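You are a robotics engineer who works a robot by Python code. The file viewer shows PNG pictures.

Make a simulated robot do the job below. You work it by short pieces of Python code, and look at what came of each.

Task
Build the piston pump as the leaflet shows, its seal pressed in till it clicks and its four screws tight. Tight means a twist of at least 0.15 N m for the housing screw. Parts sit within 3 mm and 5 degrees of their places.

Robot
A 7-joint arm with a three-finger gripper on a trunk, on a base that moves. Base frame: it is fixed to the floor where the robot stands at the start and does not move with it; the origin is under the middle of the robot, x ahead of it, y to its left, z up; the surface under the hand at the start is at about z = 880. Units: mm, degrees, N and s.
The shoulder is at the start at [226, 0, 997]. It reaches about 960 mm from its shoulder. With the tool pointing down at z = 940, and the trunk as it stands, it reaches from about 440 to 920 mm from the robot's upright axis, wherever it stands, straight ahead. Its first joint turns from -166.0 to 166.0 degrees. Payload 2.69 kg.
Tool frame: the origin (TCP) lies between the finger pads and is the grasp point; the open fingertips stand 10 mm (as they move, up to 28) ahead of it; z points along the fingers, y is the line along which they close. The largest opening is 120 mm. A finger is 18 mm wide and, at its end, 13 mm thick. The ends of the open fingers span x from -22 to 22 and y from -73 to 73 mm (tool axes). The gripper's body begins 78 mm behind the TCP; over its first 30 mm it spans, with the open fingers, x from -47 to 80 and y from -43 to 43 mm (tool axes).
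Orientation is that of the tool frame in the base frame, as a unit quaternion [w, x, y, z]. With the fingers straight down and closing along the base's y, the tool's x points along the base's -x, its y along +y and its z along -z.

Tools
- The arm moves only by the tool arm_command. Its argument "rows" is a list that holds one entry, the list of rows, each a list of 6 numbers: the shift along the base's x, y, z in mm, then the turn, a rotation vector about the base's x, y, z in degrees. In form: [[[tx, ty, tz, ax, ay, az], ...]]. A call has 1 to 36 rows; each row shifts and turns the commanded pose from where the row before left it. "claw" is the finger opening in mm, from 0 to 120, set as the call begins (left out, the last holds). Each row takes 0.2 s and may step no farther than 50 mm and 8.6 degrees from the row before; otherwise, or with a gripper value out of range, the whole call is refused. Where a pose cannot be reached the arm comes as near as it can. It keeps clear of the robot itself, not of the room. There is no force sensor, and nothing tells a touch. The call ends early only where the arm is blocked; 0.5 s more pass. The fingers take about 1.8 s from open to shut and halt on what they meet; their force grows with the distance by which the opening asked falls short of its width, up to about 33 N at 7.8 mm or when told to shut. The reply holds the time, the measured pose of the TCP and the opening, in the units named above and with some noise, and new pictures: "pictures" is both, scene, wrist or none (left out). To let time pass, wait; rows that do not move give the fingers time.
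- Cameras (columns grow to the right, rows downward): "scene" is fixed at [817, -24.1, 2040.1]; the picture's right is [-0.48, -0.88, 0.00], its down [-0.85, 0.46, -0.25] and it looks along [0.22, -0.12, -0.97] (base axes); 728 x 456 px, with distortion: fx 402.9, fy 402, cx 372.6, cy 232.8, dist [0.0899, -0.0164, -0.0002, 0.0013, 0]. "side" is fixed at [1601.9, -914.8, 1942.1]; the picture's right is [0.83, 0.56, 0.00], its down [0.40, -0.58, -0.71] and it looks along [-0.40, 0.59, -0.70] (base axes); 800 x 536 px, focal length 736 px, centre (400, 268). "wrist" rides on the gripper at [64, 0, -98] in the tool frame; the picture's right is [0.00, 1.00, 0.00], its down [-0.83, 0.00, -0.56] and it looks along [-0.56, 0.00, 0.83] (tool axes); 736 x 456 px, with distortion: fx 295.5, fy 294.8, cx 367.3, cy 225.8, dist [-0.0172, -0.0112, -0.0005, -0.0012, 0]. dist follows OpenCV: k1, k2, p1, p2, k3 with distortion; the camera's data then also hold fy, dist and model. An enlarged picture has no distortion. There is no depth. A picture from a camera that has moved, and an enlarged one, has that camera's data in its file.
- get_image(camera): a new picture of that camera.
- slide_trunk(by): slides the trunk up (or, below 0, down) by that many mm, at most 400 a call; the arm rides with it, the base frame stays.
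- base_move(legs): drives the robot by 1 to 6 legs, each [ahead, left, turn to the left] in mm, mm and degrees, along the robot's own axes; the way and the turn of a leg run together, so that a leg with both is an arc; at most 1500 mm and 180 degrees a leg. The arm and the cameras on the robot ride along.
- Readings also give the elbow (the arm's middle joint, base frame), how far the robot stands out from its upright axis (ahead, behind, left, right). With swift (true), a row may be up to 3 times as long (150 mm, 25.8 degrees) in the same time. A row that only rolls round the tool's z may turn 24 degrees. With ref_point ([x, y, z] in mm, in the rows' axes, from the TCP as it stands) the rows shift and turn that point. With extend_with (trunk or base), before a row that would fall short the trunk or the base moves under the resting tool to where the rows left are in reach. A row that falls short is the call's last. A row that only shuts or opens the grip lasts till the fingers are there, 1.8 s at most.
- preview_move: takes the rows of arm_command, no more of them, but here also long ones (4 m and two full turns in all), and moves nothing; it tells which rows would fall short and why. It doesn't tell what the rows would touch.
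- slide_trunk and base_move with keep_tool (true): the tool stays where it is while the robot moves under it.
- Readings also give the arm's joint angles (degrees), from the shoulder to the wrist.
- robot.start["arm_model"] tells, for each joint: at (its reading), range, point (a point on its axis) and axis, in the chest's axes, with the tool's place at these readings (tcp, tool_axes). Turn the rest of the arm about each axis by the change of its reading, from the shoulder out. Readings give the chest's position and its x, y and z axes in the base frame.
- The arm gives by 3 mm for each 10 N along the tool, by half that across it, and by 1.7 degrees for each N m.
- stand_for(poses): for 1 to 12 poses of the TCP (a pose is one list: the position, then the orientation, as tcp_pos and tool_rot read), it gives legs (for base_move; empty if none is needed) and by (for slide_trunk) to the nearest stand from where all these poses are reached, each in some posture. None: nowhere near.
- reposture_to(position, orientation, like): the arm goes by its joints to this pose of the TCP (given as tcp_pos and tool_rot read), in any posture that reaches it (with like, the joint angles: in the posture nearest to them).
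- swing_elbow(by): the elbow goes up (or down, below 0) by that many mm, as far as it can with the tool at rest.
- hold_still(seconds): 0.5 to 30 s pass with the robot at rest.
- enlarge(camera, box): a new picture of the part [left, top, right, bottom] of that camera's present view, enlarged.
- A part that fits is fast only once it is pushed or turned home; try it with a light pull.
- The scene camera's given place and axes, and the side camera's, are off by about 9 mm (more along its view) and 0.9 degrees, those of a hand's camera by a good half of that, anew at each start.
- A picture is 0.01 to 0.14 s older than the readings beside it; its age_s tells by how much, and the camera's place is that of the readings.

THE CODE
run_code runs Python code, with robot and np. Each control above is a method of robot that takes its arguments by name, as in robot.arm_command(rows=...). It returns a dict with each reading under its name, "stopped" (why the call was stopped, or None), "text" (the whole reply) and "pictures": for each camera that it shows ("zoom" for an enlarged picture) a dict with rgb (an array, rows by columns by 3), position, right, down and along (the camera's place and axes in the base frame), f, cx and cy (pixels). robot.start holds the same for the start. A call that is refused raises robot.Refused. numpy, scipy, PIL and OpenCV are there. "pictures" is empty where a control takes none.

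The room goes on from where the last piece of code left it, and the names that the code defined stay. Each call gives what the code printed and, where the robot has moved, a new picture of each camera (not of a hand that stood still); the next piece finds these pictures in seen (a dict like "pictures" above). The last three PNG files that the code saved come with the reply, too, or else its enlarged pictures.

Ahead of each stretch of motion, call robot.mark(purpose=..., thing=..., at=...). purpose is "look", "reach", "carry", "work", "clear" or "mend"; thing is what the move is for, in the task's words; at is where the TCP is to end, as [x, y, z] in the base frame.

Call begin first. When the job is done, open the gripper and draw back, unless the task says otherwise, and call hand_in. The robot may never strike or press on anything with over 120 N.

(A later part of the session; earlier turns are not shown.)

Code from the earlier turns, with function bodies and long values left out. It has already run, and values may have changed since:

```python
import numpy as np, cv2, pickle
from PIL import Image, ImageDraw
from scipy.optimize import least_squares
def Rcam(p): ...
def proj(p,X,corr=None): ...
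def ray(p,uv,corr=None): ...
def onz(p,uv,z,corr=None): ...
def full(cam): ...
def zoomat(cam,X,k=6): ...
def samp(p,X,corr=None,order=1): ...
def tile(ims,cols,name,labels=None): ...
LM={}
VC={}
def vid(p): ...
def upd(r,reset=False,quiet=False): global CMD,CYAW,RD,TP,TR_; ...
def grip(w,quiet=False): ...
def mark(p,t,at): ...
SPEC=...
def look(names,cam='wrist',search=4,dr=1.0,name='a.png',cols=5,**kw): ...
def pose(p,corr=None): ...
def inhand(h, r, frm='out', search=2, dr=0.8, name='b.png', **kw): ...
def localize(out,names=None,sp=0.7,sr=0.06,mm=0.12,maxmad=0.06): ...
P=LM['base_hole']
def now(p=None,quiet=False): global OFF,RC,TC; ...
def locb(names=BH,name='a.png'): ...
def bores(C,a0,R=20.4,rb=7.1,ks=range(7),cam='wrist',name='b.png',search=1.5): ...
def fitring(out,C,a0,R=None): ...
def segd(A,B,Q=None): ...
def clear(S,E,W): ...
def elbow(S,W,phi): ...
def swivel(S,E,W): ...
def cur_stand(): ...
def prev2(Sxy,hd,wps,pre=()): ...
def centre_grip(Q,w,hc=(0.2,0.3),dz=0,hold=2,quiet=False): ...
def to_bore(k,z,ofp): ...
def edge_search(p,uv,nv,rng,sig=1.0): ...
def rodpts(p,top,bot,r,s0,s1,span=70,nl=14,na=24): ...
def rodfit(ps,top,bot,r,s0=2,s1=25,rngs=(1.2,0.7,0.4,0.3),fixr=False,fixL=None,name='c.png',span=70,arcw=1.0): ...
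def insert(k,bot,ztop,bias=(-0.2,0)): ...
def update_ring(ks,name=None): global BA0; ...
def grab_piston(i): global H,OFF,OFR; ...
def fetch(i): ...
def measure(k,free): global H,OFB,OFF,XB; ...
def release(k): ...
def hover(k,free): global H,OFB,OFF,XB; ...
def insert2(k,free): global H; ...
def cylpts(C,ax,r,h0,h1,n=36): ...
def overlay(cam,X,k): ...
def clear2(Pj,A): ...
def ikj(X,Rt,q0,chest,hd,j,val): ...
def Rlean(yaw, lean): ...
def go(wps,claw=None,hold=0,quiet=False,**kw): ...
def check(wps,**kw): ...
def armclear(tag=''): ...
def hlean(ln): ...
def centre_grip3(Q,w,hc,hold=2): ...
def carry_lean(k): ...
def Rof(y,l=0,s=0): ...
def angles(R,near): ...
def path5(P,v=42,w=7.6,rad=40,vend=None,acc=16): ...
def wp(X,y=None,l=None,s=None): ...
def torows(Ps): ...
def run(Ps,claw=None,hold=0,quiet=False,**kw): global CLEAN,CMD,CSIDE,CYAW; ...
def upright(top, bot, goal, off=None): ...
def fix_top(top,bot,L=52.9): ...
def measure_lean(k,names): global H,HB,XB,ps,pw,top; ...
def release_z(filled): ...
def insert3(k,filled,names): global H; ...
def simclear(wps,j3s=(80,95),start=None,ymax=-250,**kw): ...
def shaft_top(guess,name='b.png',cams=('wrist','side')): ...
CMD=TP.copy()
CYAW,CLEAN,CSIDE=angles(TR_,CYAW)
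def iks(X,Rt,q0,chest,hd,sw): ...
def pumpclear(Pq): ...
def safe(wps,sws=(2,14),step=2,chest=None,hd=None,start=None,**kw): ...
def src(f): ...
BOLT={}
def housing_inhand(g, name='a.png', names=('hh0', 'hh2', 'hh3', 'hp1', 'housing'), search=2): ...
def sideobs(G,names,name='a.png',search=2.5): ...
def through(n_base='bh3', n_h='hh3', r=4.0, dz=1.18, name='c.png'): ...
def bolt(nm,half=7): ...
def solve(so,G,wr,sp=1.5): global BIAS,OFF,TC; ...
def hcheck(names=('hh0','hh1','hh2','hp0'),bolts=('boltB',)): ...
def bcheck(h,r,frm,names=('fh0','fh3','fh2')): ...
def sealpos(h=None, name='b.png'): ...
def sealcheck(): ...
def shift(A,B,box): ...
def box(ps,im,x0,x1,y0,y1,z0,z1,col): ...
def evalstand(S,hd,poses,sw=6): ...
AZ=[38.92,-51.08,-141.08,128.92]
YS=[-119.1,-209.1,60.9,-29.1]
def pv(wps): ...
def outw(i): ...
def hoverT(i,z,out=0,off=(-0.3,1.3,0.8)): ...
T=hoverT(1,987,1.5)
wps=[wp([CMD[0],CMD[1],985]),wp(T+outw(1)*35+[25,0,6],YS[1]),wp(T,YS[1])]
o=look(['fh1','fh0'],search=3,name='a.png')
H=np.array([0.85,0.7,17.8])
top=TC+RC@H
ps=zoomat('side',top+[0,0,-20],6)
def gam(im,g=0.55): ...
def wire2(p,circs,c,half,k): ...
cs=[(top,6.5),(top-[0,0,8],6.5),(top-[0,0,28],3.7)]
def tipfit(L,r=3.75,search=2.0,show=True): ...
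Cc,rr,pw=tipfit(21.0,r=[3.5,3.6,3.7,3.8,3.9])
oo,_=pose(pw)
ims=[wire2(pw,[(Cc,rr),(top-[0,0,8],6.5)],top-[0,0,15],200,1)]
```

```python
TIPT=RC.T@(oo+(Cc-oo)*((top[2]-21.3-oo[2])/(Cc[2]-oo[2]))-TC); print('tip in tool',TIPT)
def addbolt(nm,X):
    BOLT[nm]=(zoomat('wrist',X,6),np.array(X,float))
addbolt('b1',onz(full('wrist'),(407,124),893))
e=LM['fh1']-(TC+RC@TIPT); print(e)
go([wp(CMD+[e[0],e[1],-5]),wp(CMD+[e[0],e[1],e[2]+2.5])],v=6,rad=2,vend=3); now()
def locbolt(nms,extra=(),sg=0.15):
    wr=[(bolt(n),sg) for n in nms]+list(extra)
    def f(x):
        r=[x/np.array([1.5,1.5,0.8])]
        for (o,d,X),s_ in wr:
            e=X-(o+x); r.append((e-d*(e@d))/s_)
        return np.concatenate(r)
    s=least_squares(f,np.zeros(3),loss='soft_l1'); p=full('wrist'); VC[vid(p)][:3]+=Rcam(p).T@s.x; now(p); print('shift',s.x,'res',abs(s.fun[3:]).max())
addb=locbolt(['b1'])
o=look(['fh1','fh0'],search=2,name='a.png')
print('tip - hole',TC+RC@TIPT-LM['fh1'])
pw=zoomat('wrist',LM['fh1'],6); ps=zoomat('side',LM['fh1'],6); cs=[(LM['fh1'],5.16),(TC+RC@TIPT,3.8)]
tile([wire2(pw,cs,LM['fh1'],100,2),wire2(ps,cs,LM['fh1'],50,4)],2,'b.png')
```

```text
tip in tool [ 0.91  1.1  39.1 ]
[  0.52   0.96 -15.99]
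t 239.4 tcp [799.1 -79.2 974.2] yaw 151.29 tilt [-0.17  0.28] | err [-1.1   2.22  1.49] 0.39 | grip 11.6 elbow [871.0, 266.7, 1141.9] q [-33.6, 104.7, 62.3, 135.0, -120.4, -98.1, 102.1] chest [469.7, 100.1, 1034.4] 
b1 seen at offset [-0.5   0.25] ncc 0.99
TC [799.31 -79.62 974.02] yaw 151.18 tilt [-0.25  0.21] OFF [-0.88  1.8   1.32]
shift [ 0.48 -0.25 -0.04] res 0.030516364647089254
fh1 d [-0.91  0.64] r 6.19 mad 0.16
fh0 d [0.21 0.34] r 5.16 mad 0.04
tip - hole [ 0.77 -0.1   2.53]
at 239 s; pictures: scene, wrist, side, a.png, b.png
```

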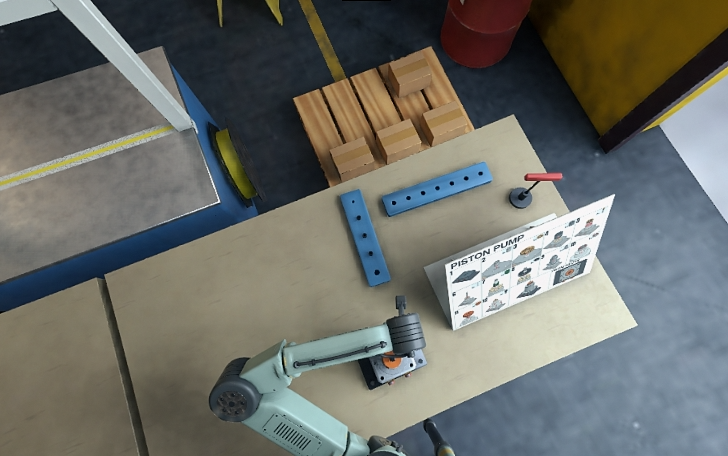

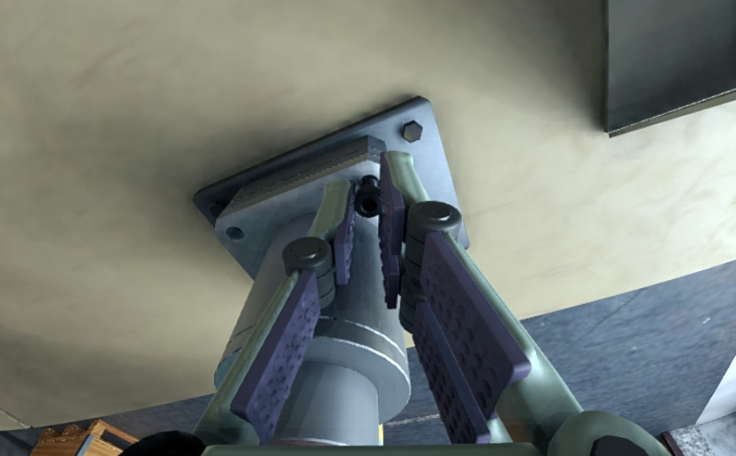

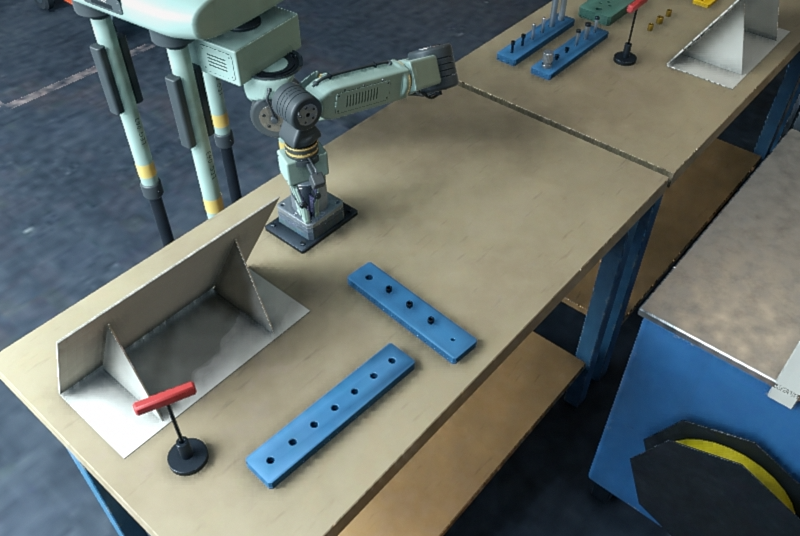

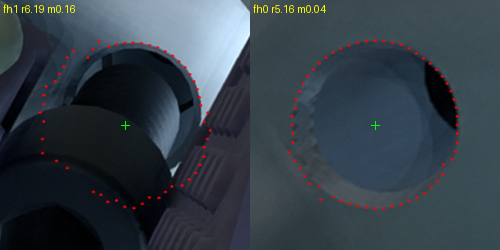

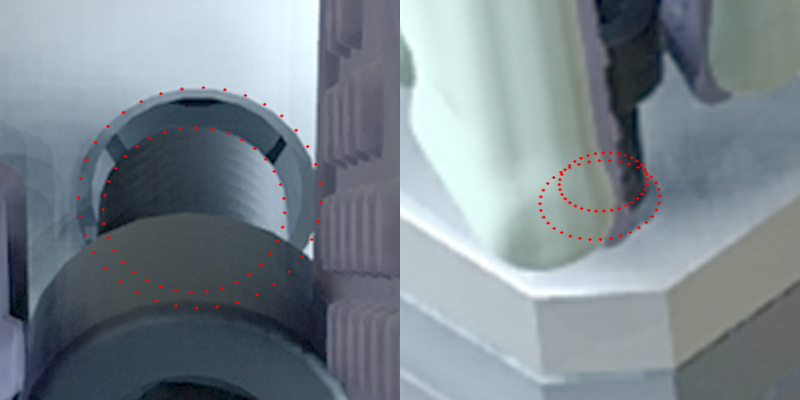

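```python
go([wp(CMD+[-0.55,0.05,-1.5]),wp(CMD+[-0.55,0.05,-12.2])],v=3.5,rad=0.5,vend=2.5); now()
locbolt(['b1']); o=look(['fh0'],search=2,name=None)
h=inhand(H,3.77,'out',name='a.png',dr=0.5)
print('head top',TC+RC@h,'tip - hole',TC+RC@TIPT-LM['fh1'])
pw=zoomat('wrist',LM['fh1'],6); ps=zoomat('side',LM['fh1'],6); cs=[(LM['fh1'],5.16),(TC+RC@H,6.5)]
tile([wire2(pw,cs,LM['fh1']+[0,0,6],200,1),wire2(ps,cs,LM['fh1'],50,4)],2,'b.png')
```

```text
t 240.5 tcp [796.9 -80.2 963.4] yaw 151.29 tilt [-0.19  0.17] | err [-2.75  1.17  2.89] 0.39 | grip 11.6 elbow [871.5, 269.9, 1139.5] q [-33.5, 103.8, 63.6, 136.0, -119.0, -97.4, 101.7] chest [469.4, 100.0, 1034.5] 
b1 seen at offset [0.58 0.25] ncc 0.99
TC [797.89 -79.78 962.33] yaw 151.28 tilt [-0.13  0.01] OFF [-1.76  1.59  1.83]
shift [-0.56 -0.25  0.05] res 0.034981854419603074
fh0 d [ 0.02 -1.02] r 5.09 mad 0.03
in hand [ 0.73  0.78 17.8 ] r 3.76 mad 0.01 by size [ 0.5   0.78 18.2 ]
head top [798.11 -80.81 944.53] tip - hole [-0.57 -0.39 -9.15]
at 241 s; pictures: scene, wrist, side, a.png, b.png
```

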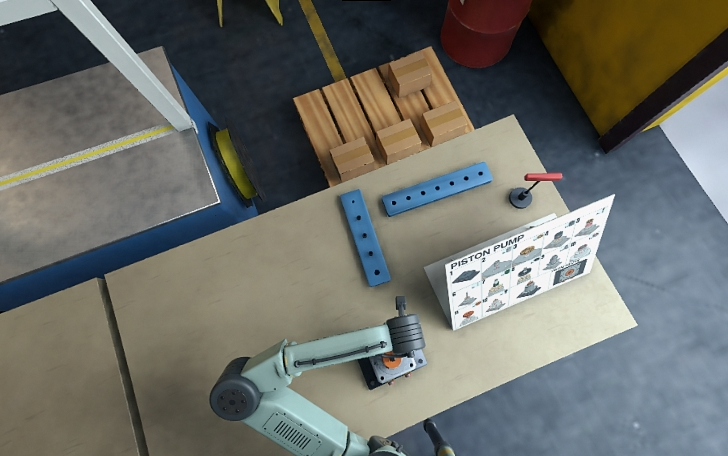

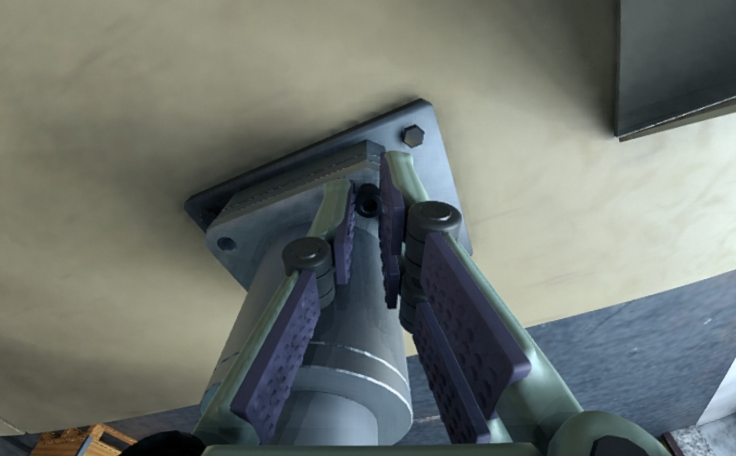

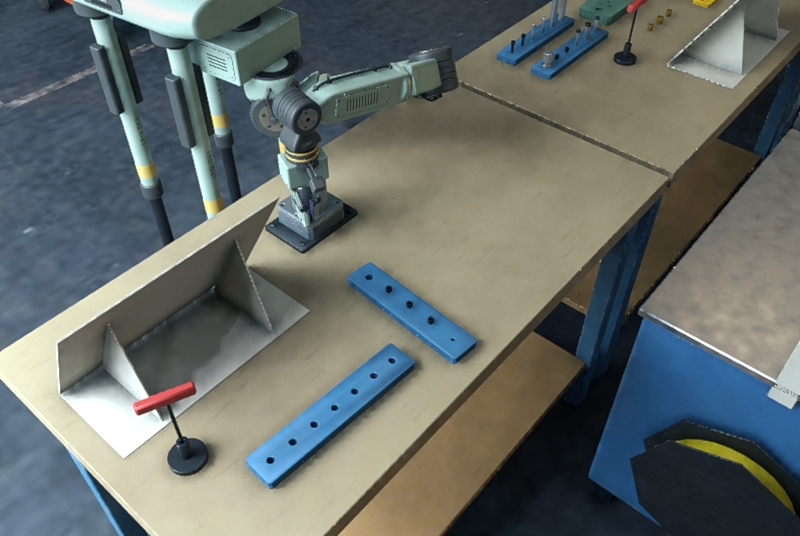

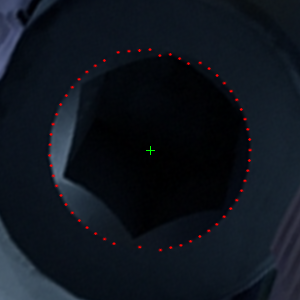

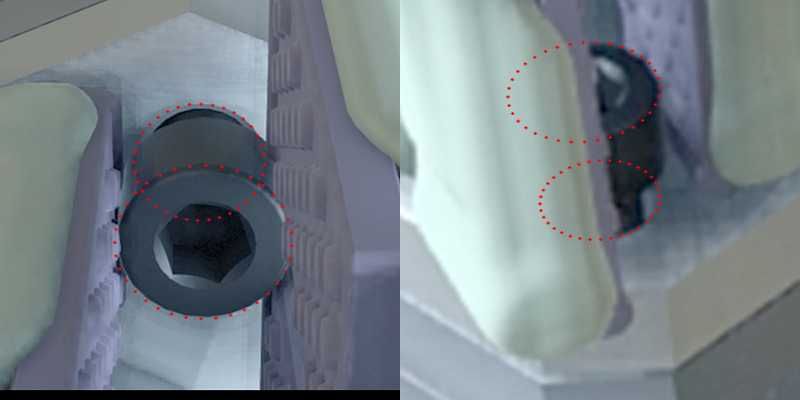

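```python
mark('clear','housing screw',CMD+outw(1)*30+[0,0,30])
grip(18.5); now(); locbolt(['b1'])
X=np.r_[LM['fh1'][:2],944.0]
pw=zoomat('wrist',LM['fh1'],6); ps=zoomat('side',LM['fh1'],6); cs=[(LM['fh1'],5.16),(X,6.5)]
tile([wire2(pw,cs,LM['fh1']+[0,0,6],200,1),wire2(ps,cs,LM['fh1'],50,4)],2,'b.png')
```

```text
t 241.2 tcp [797.2 -79.6 962.1] yaw 150.82 tilt [-0.33  0.09] | err [-2.45  1.77  1.59] -0.08 | grip 19.0 elbow [871.1, 268.2, 1133.0] q [-33.5, 103.6, 63.6, 136.1, -118.8, -97.5, 102.1] chest [469.6, 100.1, 1034.3] 
b1 seen at offset [-0.42  0.33] ncc 0.98
TC [798.2  -79.97 962.22] yaw 150.73 tilt [-0.18  0.25] OFF [-1.44  1.4   1.72]
shift [ 0.4  -0.33 -0.04] res 0.025701429200447972
at 241 s; pictures: scene, wrist, side, b.png
```

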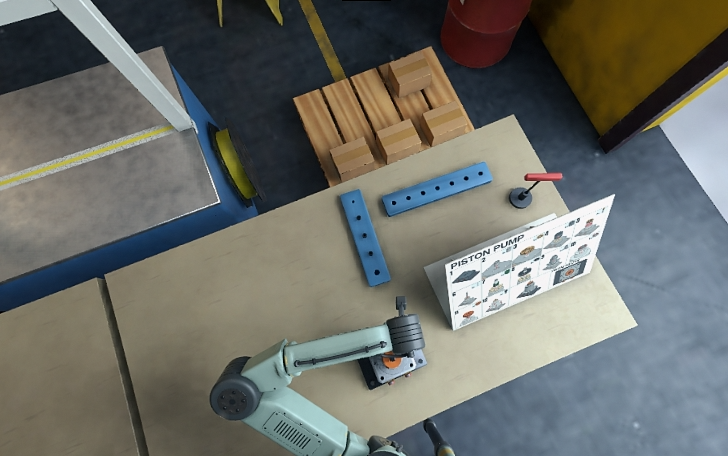

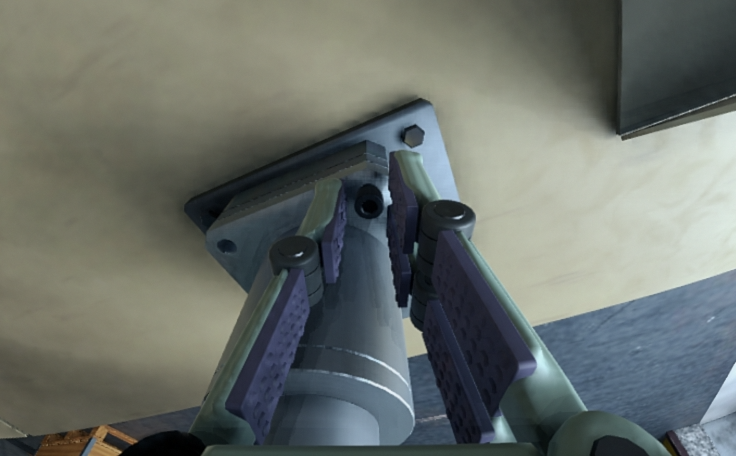

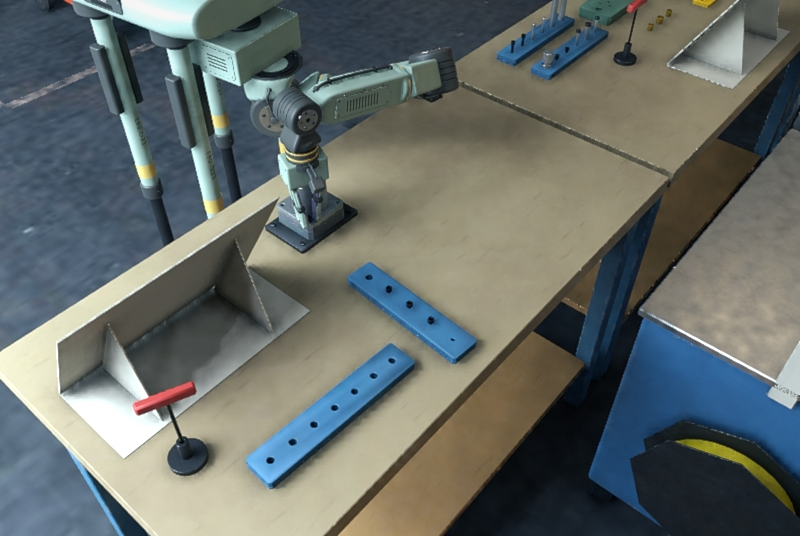

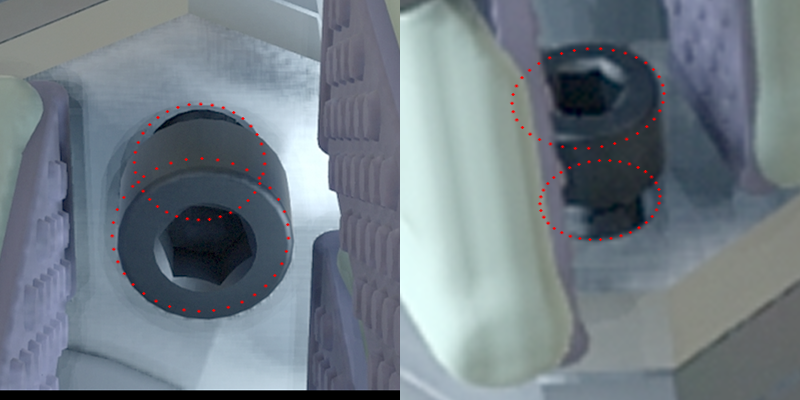

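```python
def pick_screw(k,yaw,first,off=(-0.7,2.2,0.1)):
    Sx=LM['screw%d'%k]; mark('reach','housing screw',[Sx[0],Sx[1],928])
    T=np.array([Sx[0],Sx[1],930.3])-Rof(yaw)@np.array([0.3,0.7,0])-np.array(off)
    wps=list(first)+[wp([T[0],T[1],975],yaw),wp(T,yaw)]
    rad=[15]*len(first)+[30,10]
    safe(wps,rad=rad)
    return wps,rad
def grab_screw(k,others):
    global H
    Sx=LM['screw%d'%k]; now()
    o=look(['screw%d'%k]+others,search=3.0,name='a.png'); localize(o,mm=0.12)
    h=RC.T@(Sx-TC); print('screw in tool',h)
    return h
def close_screw(k,h):
    global H
    d=RC@(h-np.array([0.3,0.7,17.9]))
    if np.linalg.norm(d)>0.8: run(np.array([wp(CMD+d)]),quiet=True)
    grip(6); now()
    H=inhand(np.array([0.5,0.7,17.9]),3.77,'out',name='b.png',dr=0.5)
ex=Rof(CYAW)[:,0]
wps,rad=pick_screw(2,-164,[wp(CMD+ex*8+[0,0,14]),wp(CMD+ex*50+[10,10,25])])
go(wps,claw=22,rad=rad)
h=grab_screw(2,['screw1','screw0'])
Image.fromarray(zoomat('side',LM['fh1']+[0,0,10],6)['rgb']).save('c.png')
```

```text
12 rows; (arm-leaflet, arm-pump, hand-leaflet) [(83, 97, 81), (83, 99, 81)] every row is in reach
t 244.1 tcp [1137.5 -142.9  932.8] yaw -164.13 tilt [-0.1  -0.13] | err [-1.82  4.41  2.6 ] -0.13 | grip 21.8 elbow [921.5, 141.4, 1113.6] q [-11.4, 102.3, 86.8, 69.0, -100.5, -97.3, 106.2] chest [469.1, 100.5, 1036.2] 
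screw2 d [ 0.12 -0.88] r 3.78 mad 0.01
screw1 d [ 3.18 -0.27] r 4.08 mad 0.14
screw0 d [ 1.65 -3.39] r 4.04 mad 0.23
loc ['screw2'] shift [-0.15  0.82 -0.06] rot [ 0.   -0.01 -0.  ] sd [0.18 0.19 0.7 ] res [0.02]
TC [1137.74 -143.96  931.9 ] yaw -164.15 tilt [-0.16  0.  ] OFF [-1.57  3.35  1.7 ]
screw in tool [ 0.89  2.06 21.81]
at 244 s; pictures: scene, wrist, side, a.png, c.png
```

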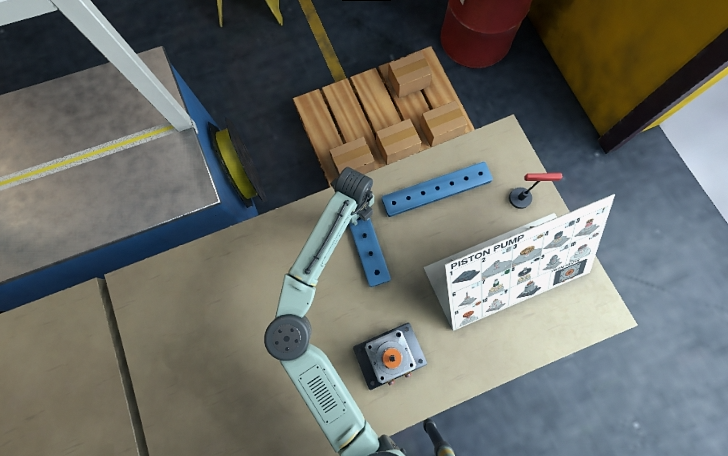

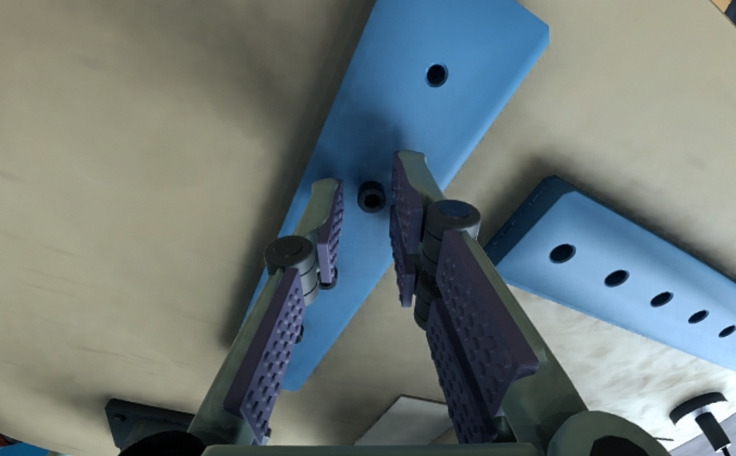

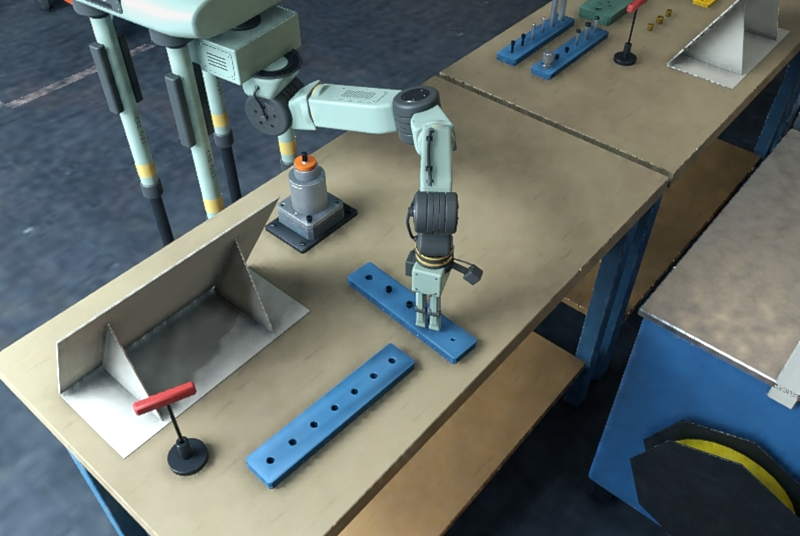

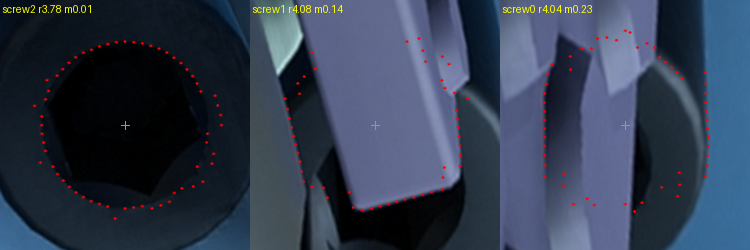

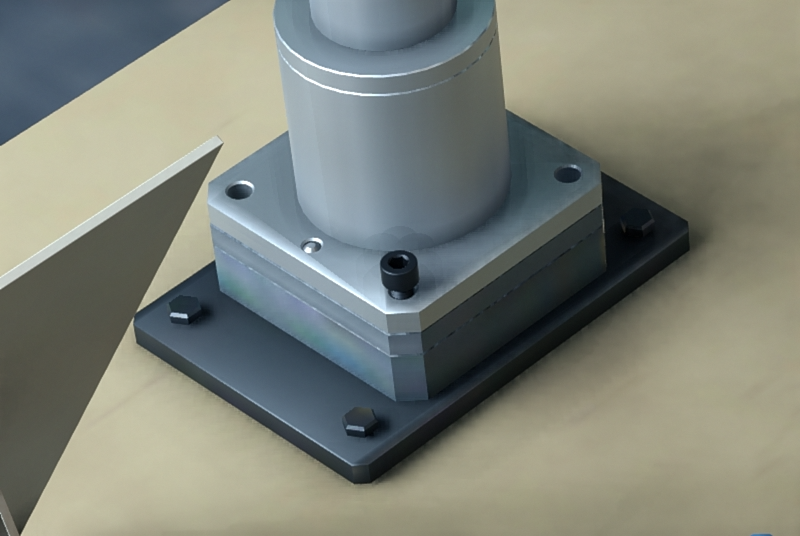

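```python
for k in range(4): LM['rh%d'%k]=np.r_[LM['screw%d'%k][:2],900.15]; SPEC['rh%d'%k]=(5.0,'out')
o=look(['screw2','rh3'],search=2.5,name='a.png'); SPEC['rh3']=(o['rh3']['r'],'out'); RHR=o['rh3']['r']; localize(o,mm=0.15)
h=RC.T@(LM['screw2']-TC); print('screw in tool',h)
close_screw(2,h)
assert 10.8<RD['grip_width']<12.5
T=hoverT(0,980,1.5,off=(-1.0,1.8,1.0)); mark('carry','housing screw',np.r_[LM['fh0'][:2],962])
wps=[wp([CMD[0],CMD[1],975]),wp(T+outw(0)*38+[15,-12,5],YS[0]),wp(T,YS[0])]
safe(wps,rad=[25,20,10])
go(wps,rad=[25,20,10],vend=4); now()
H=inhand(H,3.77,'out',name='b.png',dr=0.5)
o=look(['fh0','fh3'],search=3,name='a.png')
Image.fromarray(zoomat('side',LM['fh0']+[0,0,30],6)['rgb']).save('c.png')
```

```text
screw2 d [ 0.01 -0.03] r 3.78 mad 0.02
rh3 d [-0.25  0.19] r 4.20 mad 0.11
loc ['screw2'] shift [-0.01  0.05 -0.  ] rot [ 0. -0. -0.] sd [0.2 0.2 0.7] res [0.]
TC [1137.73 -143.94  931.9 ] yaw -164.15 tilt [-0.16 -0.01] OFF [-1.58  3.37  1.7 ]
screw in tool [ 0.89  2.08 21.81]
t 245.7 tcp [1139.4 -144.4  927. ] yaw -163.90 tilt [ 0.02 -0.11] | err [-0.85  4.08  0.71] 0.10 | grip 12.7 elbow [917.6, 137.5, 1114.6] q [-11.1, 101.8, 87.0, 68.5, -100.1, -97.1, 106.2] chest [469.2, 100.5, 1036.2] 
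in hand [-1.24  0.26 17.9 ] r 3.79 mad 0.01 by size [-0.95  0.26 17.42]
Traceback (most recent call last):
  File "code144", line 5, in <module>
    assert 10.8<RD['grip_width']<12.5
           ^^^^^^^^^^^^^^^^^^^^^^^^^^
AssertionError
at 246 s; pictures: scene, wrist, side, a.png, b.png
```

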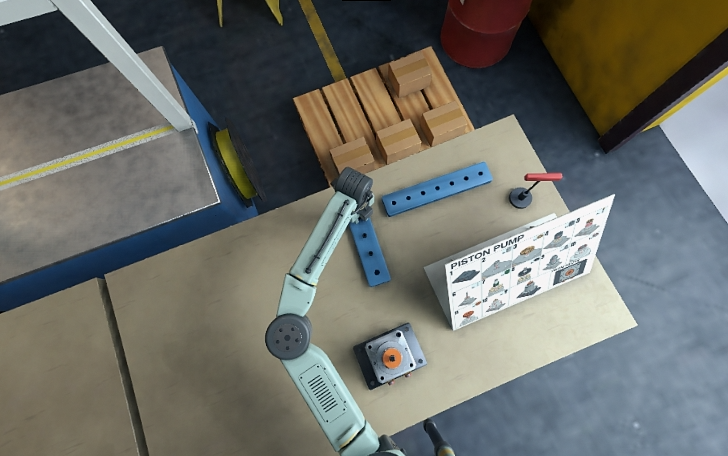

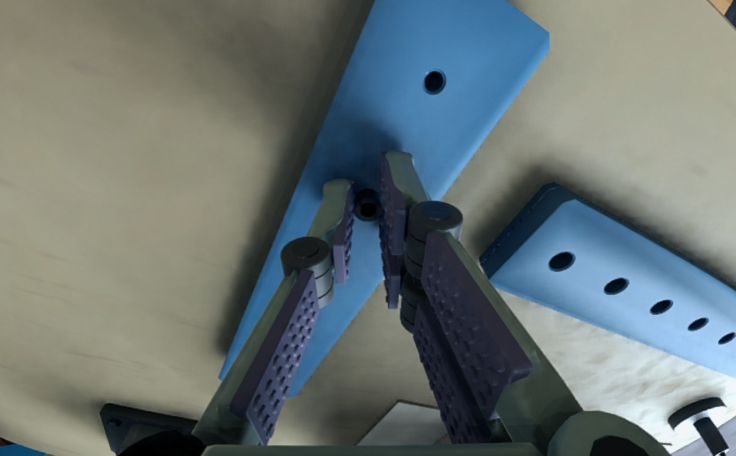

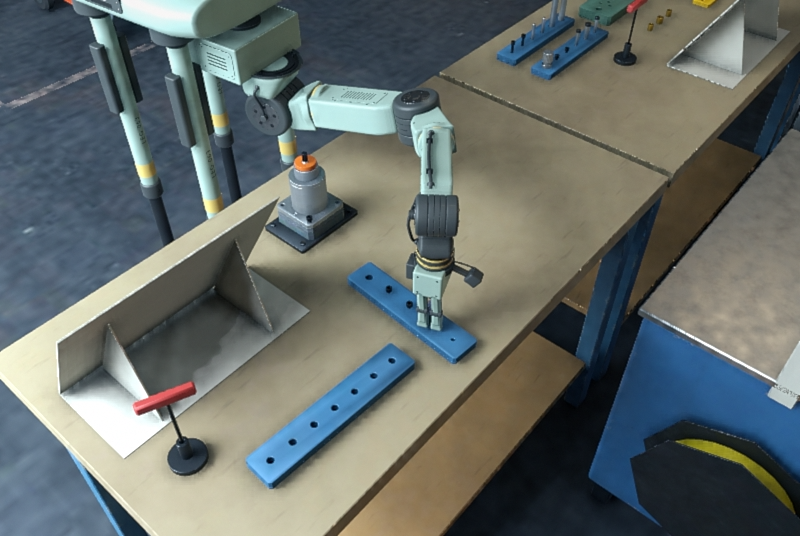

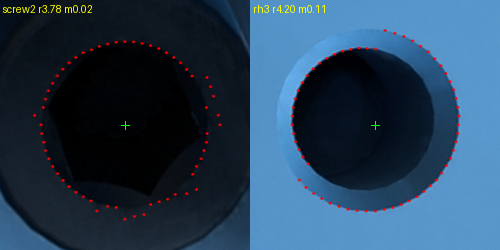

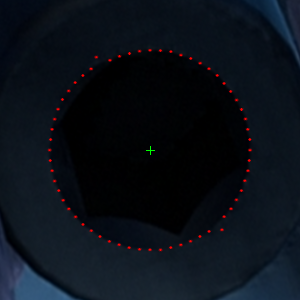

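```python
H=np.array([-0.95,0.26,17.4])
T=hoverT(0,979,1.5,off=(-1.0,1.8,1.0)); mark('carry','housing screw',np.r_[LM['fh0'][:2],962])
wps=[wp([CMD[0],CMD[1],972]),wp(T+outw(0)*38+[15,-12,5],YS[0]),wp(T,YS[0])]
safe(wps,rad=[22,20,10])
go(wps,rad=[22,20,10],vend=4); now()
h=inhand(H,3.77,'out',name='b.png',dr=0.5)
o=look(['fh0','fh3'],search=3,name='a.png')
Image.fromarray(zoomat('side',LM['fh0']+[0,0,30],6)['rgb']).save('c.png')
```

```text
13 rows; (arm-leaflet, arm-pump, hand-leaflet) [(151, 97, 147), (151, 99, 147)] every row is in reach
t 248.7 tcp [809.3   2.9 978.9] yaw -118.92 tilt [0.26 0.02] | err [-0.43  2.04  0.9 ] 0.18 | grip 12.7 elbow [780.9, 362.4, 1173.5] q [-55.4, 109.0, 59.0, 139.8, -125.4, -93.6, 28.6] chest [468.8, 100.0, 1036.8] 
in hand [-1.03  0.26 17.4 ] r 3.78 mad 0.02 by size [-0.77  0.26 16.96]
fh0 d [-1.93  1.76] r 6.12 mad 0.11
fh3 d [-1.11  1.96] r 5.10 mad 0.03
at 249 s; pictures: scene, wrist, side, b.png, a.png, c.png
```

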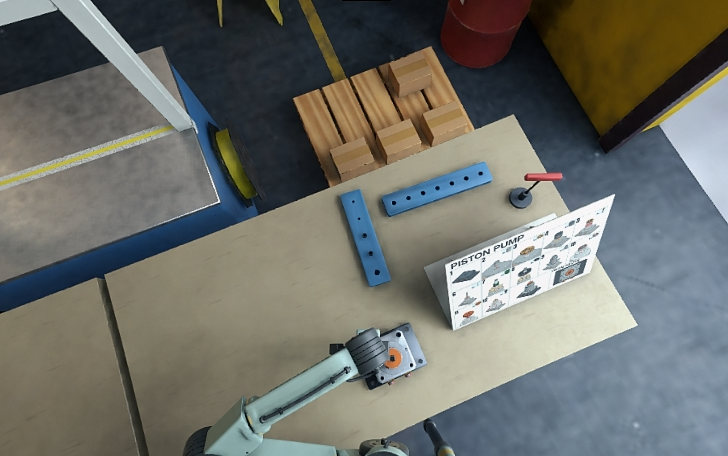

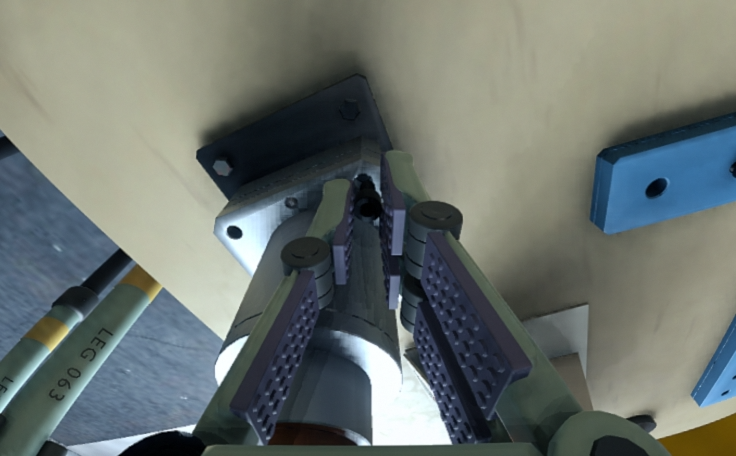

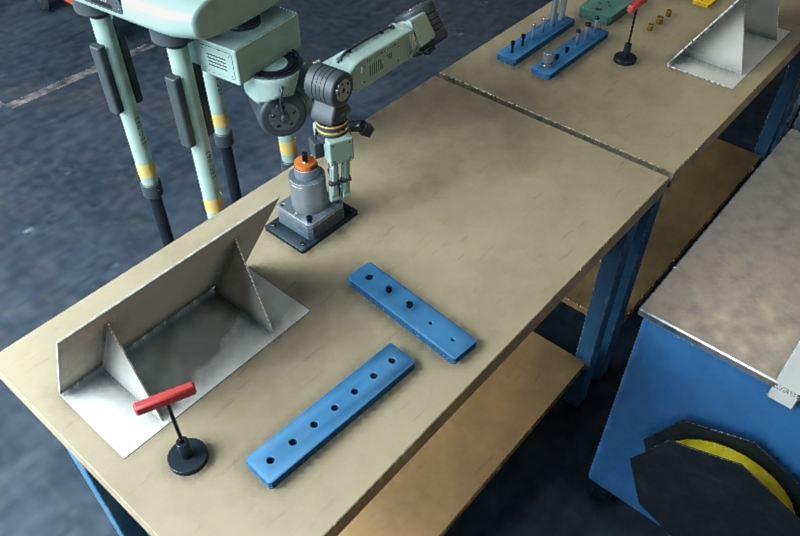

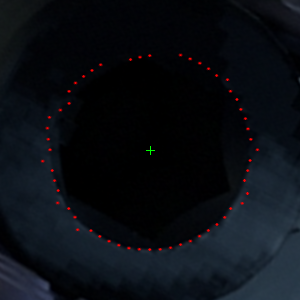

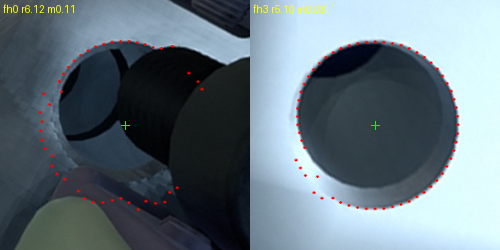

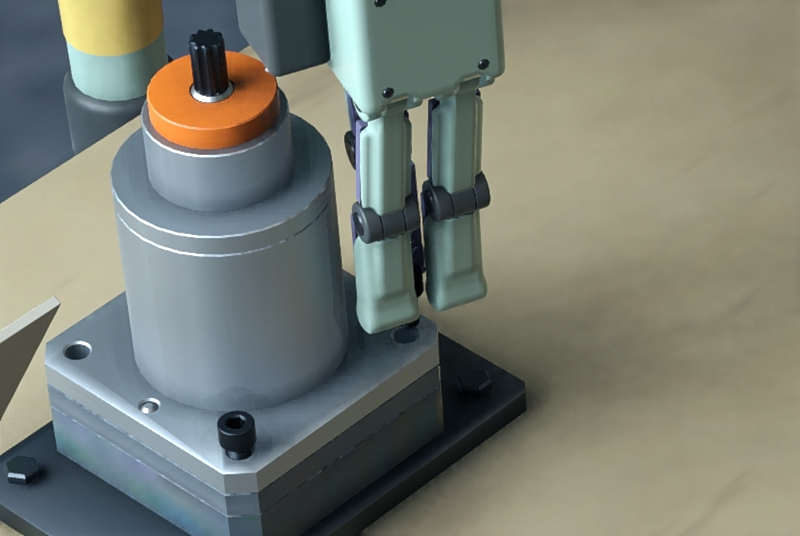

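```python
def arcfit(X,r,span=62,search=3.2,mid=0):
    # the rim of a flange hole on the camera's side
    p=zoomat('wrist',X,6); o,_=pose(p); e=o-X; e[2]=0; e/=np.linalg.norm(e); l=np.cross([0,0,1],e)
    a=np.radians(np.linspace(mid-span,mid+span,41)); N=np.cos(a)[:,None]*e+np.sin(a)[:,None]*l; best=[]
    def sc(Cc):
        I=np.log(samp(p,np.vstack([Cc+N*(r+.12),Cc+N*(r-.12),Cc-[0,0,1.16]+N*(r-1.16+.12),Cc-[0,0,1.16]+N*(r-1.16-.12)])).mean(-1)+8).reshape(4,41)
        return np.clip(abs(I[0]-I[1]),0,.2).sum()+0.7*np.clip(abs(I[2]-I[3]),0,.2)[5:-5].sum()
    for dx in np.arange(-search,search+.01,.12):
        for dy in np.arange(-search,search+.01,.12): best.append((sc(X+dx*e+dy*l),dx,dy))
    s,dx,dy=max(best); Cc=X+dx*e+dy*l; print('rim seen at offset',(Cc-X)[:2],'score %.1f'%s)
    return o,(Cc-o)/np.linalg.norm(Cc-o),X
def rayof(F,n):
    o,d=ray(F['p'],F['uv']); return o,d,LM[n]
def screw_state(i,extra=(),bolts=(),span=62):
    global TIPT
    locbolt(list(bolts),[(arcfit(LM['fh%d'%i],5.16,span),0.12)]+list(extra))
    Cc,rr,pw=tipfit(21.3,r=3.8); TIPT=RC.T@(Cc-TC); X=LM['fh%d'%i]
    print('tip in tool',TIPT,'head',H,'tip - hole',Cc-X)
    pw=zoomat('wrist',X+[0,0,5],6); ps=zoomat('side',X,6); cs=[(X,5.16),(Cc,3.8)]
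    tile([wire2(pw,cs,X+[0,0,4],134,2)[:400*0+536,:536][68:468,68:468],wire2(ps,cs,X+[0,0,4],50,4)],2,'b.png')
    return Cc-X
H=np.array([-0.85,0.26,17.1])
e=screw_state(0,[(rayof(o['fh3'],'fh3'),0.25)],['boltB'])
```

```text
rim seen at offset [-0.79  1.41] score 9.6
boltB seen at offset [-0.83  1.83] ncc 0.23
TC [809.37   1.53 978.94] yaw -119.01 tilt [ 0.32 -0.15] OFF [-0.36  0.66  0.94]
shift [ 0.68 -1.83 -0.62] res 1.2702981696490383
L 21.3 tip offset (to camera, across) 0.70 0.10 r 3.80 score 21.9 [809.63   1.22 940.54]
tip in tool [-0.15  0.14 38.4 ] head [-0.85  0.26 17.1 ] tip - hole [2.3  0.46 8.16]
at 249 s; pictures: b.png
```

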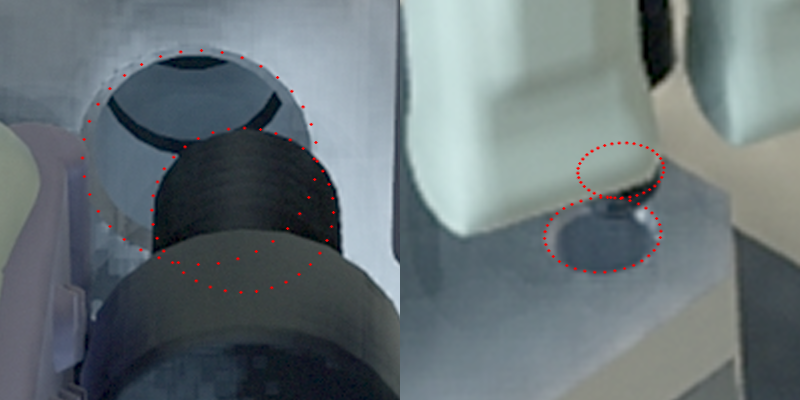

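```python
addbolt('b0',onz(full('wrist'),(223,167),893)); addbolt('b0b',onz(full('wrist'),(349,110),893))
A=CMD+[-2.3,-0.3,-3.0]
go([wp(A),wp([A[0],A[1],CMD[2]-8.16-9.2])],v=3.5,rad=0.8,vend=2.5); now()
locbolt(['b0','b0b'])
h=inhand(H,3.77,'out',name='a.png',dr=0.5)
print('head top',TC+RC@h,'tip - hole',TC+RC@TIPT-LM['fh0'])
def showscrew(i,X):
    pw=zoomat('wrist',LM['fh%d'%i],6); ps=zoomat('side',LM['fh%d'%i],6); cs=[(LM['fh%d'%i],5.16),(X,6.5)]
    tile([wire2(pw,cs,LM['fh%d'%i]+[0,0,6],200,1),wire2(ps,cs,LM['fh%d'%i],50,4)],2,'b.png')
showscrew(0,TC+RC@h)
```

```text
t 250.1 tcp [806.    3.  962.1] yaw -118.92 tilt [ 0.22 -0.14] | err [-1.43  2.44  1.46] 0.18 | grip 12.7 elbow [784.7, 361.3, 1164.0] q [-55.3, 108.1, 61.0, 141.7, -123.4, -92.3, 27.7] chest [469.0, 100.0, 1036.8] 
b0 seen at offset [0.42 0.33] ncc 1.00
b0b seen at offset [0.17 0.5 ] ncc 0.94
TC [806.65   1.42 962.39] yaw -118.94 tilt [ 0.23 -0.12] OFF [-0.79  0.86  1.75]
shift [-0.12 -0.35  0.4 ] res 0.48854127469060893
in hand [-2.16  1.23 17.1 ] r 4.32 mad 0.08 by size [6.47 0.98 2.92]
head top [806.75  -1.1  945.29] tip - hole [-0.48  0.38 -8.38]
at 250 s; pictures: scene, wrist, side, a.png, b.png
```

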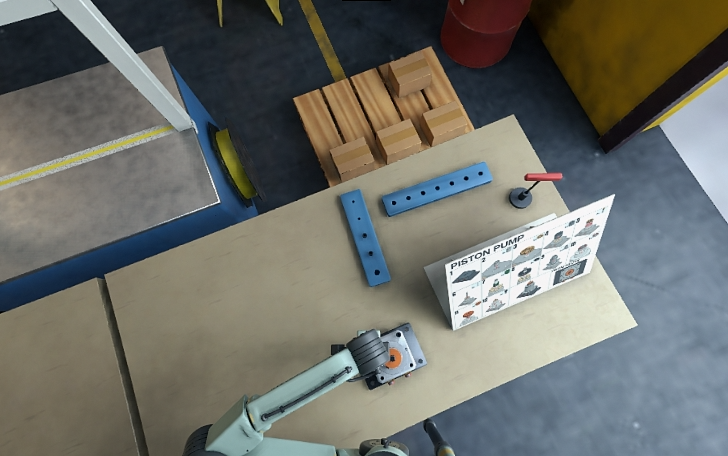

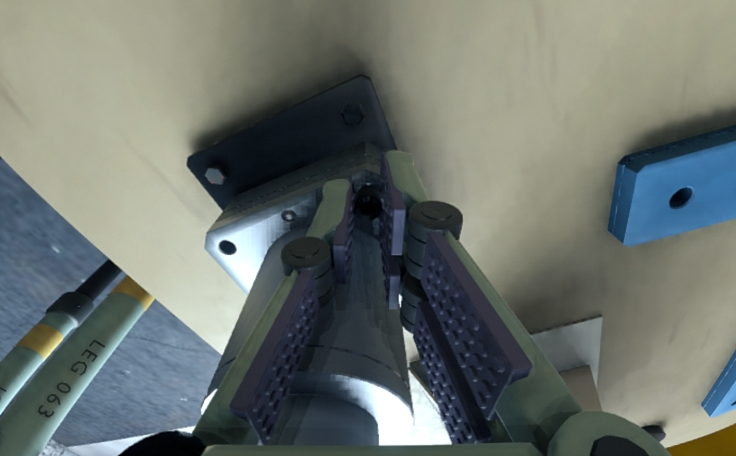

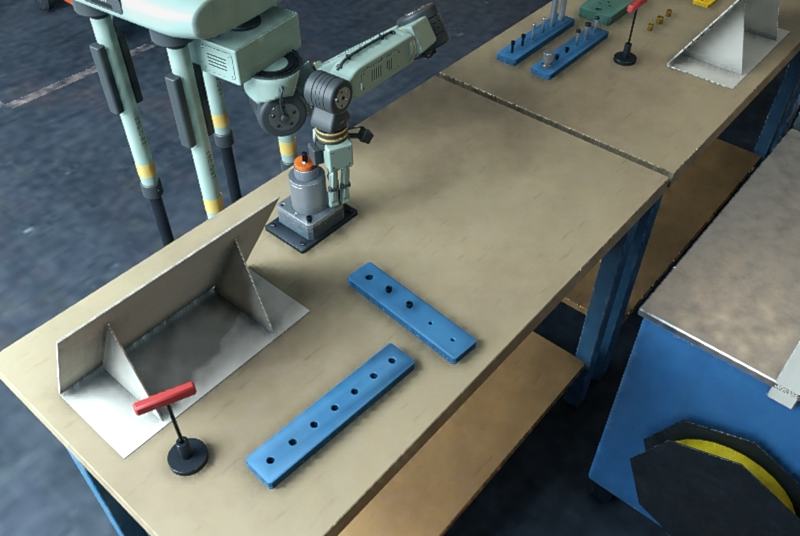

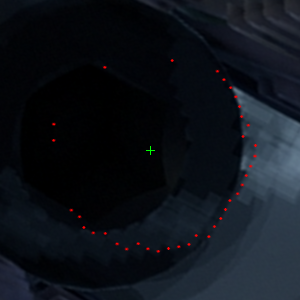

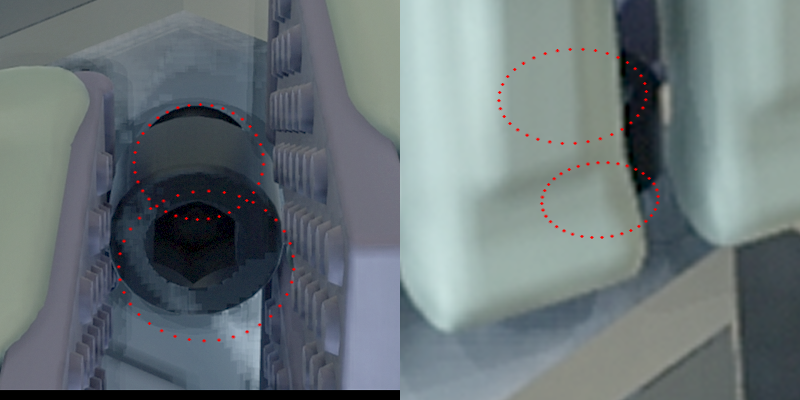

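```python
mark('clear','housing screw',CMD+outw(0)*30+[0,0,30])
grip(19,quiet=True)
ex=Rof(CYAW)[:,0]
wps,rad=pick_screw(1,-85,[wp(CMD+ex*8+[0,0,14]),wp(CMD+ex*28+[45,-5,28])],off=(-1.0,2.7,1.0))
go(wps,claw=22,rad=rad)
h=grab_screw(1,['screw0'])
Image.fromarray(zoomat('side',P+[0,0,20],6)['rgb']).save('c.png')
```

```text
12 rows; (arm-leaflet, arm-pump, hand-leaflet) [(145, 111, 137), (145, 111, 137)] every row is in reach
t 253.5 tcp [1082.2 -136.7  931.6] yaw -84.89 tilt [ 0.09 -0.24] | err [-2.3   1.62  2.3 ] 0.11 | grip 22.6 elbow [908.2, 178.1, 1137.2] q [-18.2, 106.3, 88.7, 84.4, -106.1, -92.8, 18.7] chest [469.2, 98.9, 1038.2] 
screw1 d [-0.22 -0.72] r 3.77 mad 0.01
screw0 d [-0.34 -0.75] r 3.77 mad 0.01
loc ['screw1', 'screw0'] shift [ 0.22  0.58 -0.23] rot [0.01 0.   0.01] sd [0.17 0.16 0.35] res [0.02 0.03]
TC [1083.61 -136.56  931.07] yaw -84.84 tilt [-0.    0.01] OFF [-0.89  1.75  1.77]
screw in tool [ 1.25  0.68 20.98]
at 253 s; pictures: scene, wrist, side, a.png, c.png
```

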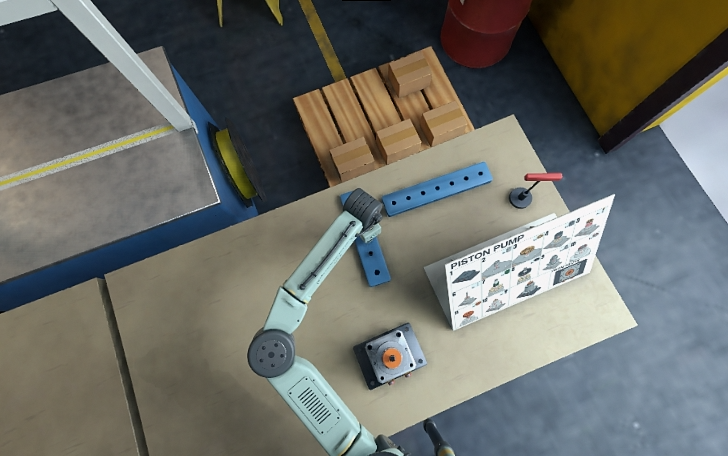

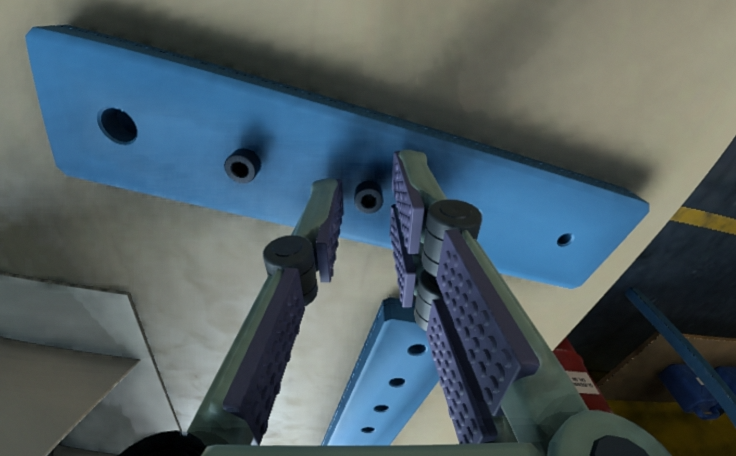

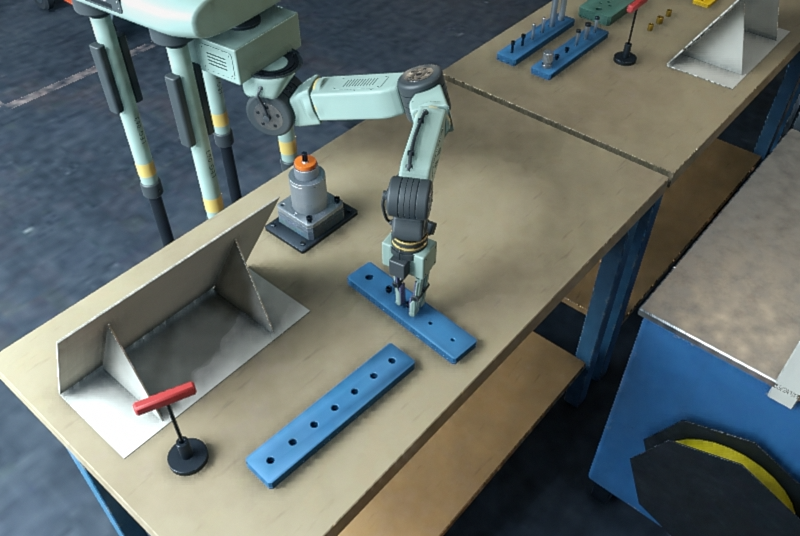

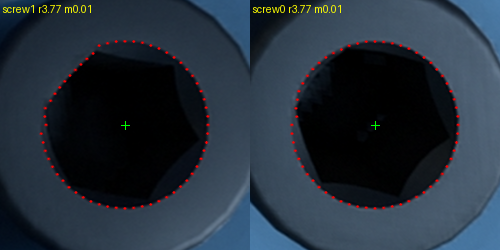

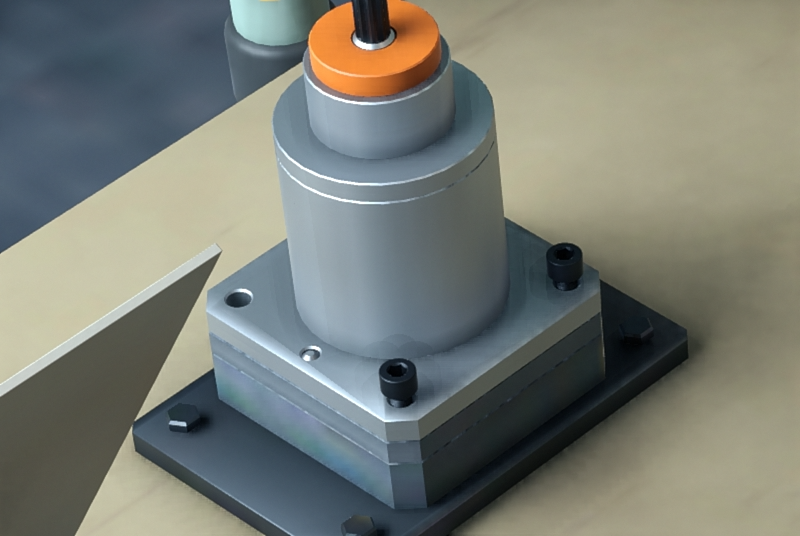

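```python
d=RC@(h-np.array([0.3,0.7,17.9])); run(np.array([wp(CMD+d)]),claw=19,quiet=True)
h=grab_screw(1,['screw0'])
centre_grip3(LM['screw1'],6,(0.3,0.7,17.9),hold=2) if np.hypot(h[0]-0.3,h[1]-0.7)>0.6 else (grip(6),now())
H=inhand(np.array([0.5,0.7,17.9]),3.77,'out',name='b.png',dr=0.5)
ims=[]
for cam in ('scene','side'):
    p=full(cam); im=p['rgb'].copy()
    for c in ([194,-402],[270,-150]):
      for z in (0,250):
        a=np.linspace(0,2*np.pi,90); uv=proj(p,np.stack([c[0]+306*np.cos(a),c[1]+306*np.sin(a),0*a+z],-1))
        for u in uv: cv2.circle(im,(int(u[0]),int(u[1])),1,(255,0,0) if z==0 else (255,255,0),-1)
    Image.fromarray(im).save({'scene':'a','side':'c'}[cam]+'.png')
```

```text
screw1 d [ 0.04 -0.73] r 3.76 mad 0.01
screw0 d [ 0.03 -0.73] r 3.76 mad 0.01
loc ['screw1', 'screw0'] shift [-0.05  0.66 -0.08] rot [ 0.01 -0.    0.  ] sd [0.17 0.16 0.35] res [0.02 0.02]
TC [1083.32 -134.97  927.9 ] yaw -84.81 tilt [ 0.04 -0.05] OFF [-1.07  2.41  1.68]
screw in tool [-0.35  0.81 17.81]
grip 11.6
in hand [-0.23  0.72 17.9 ] r 3.76 mad 0.01 by size [-0.39  0.72 18.17]
at 255 s; pictures: scene, wrist, side, b.png, a.png, c.png
```

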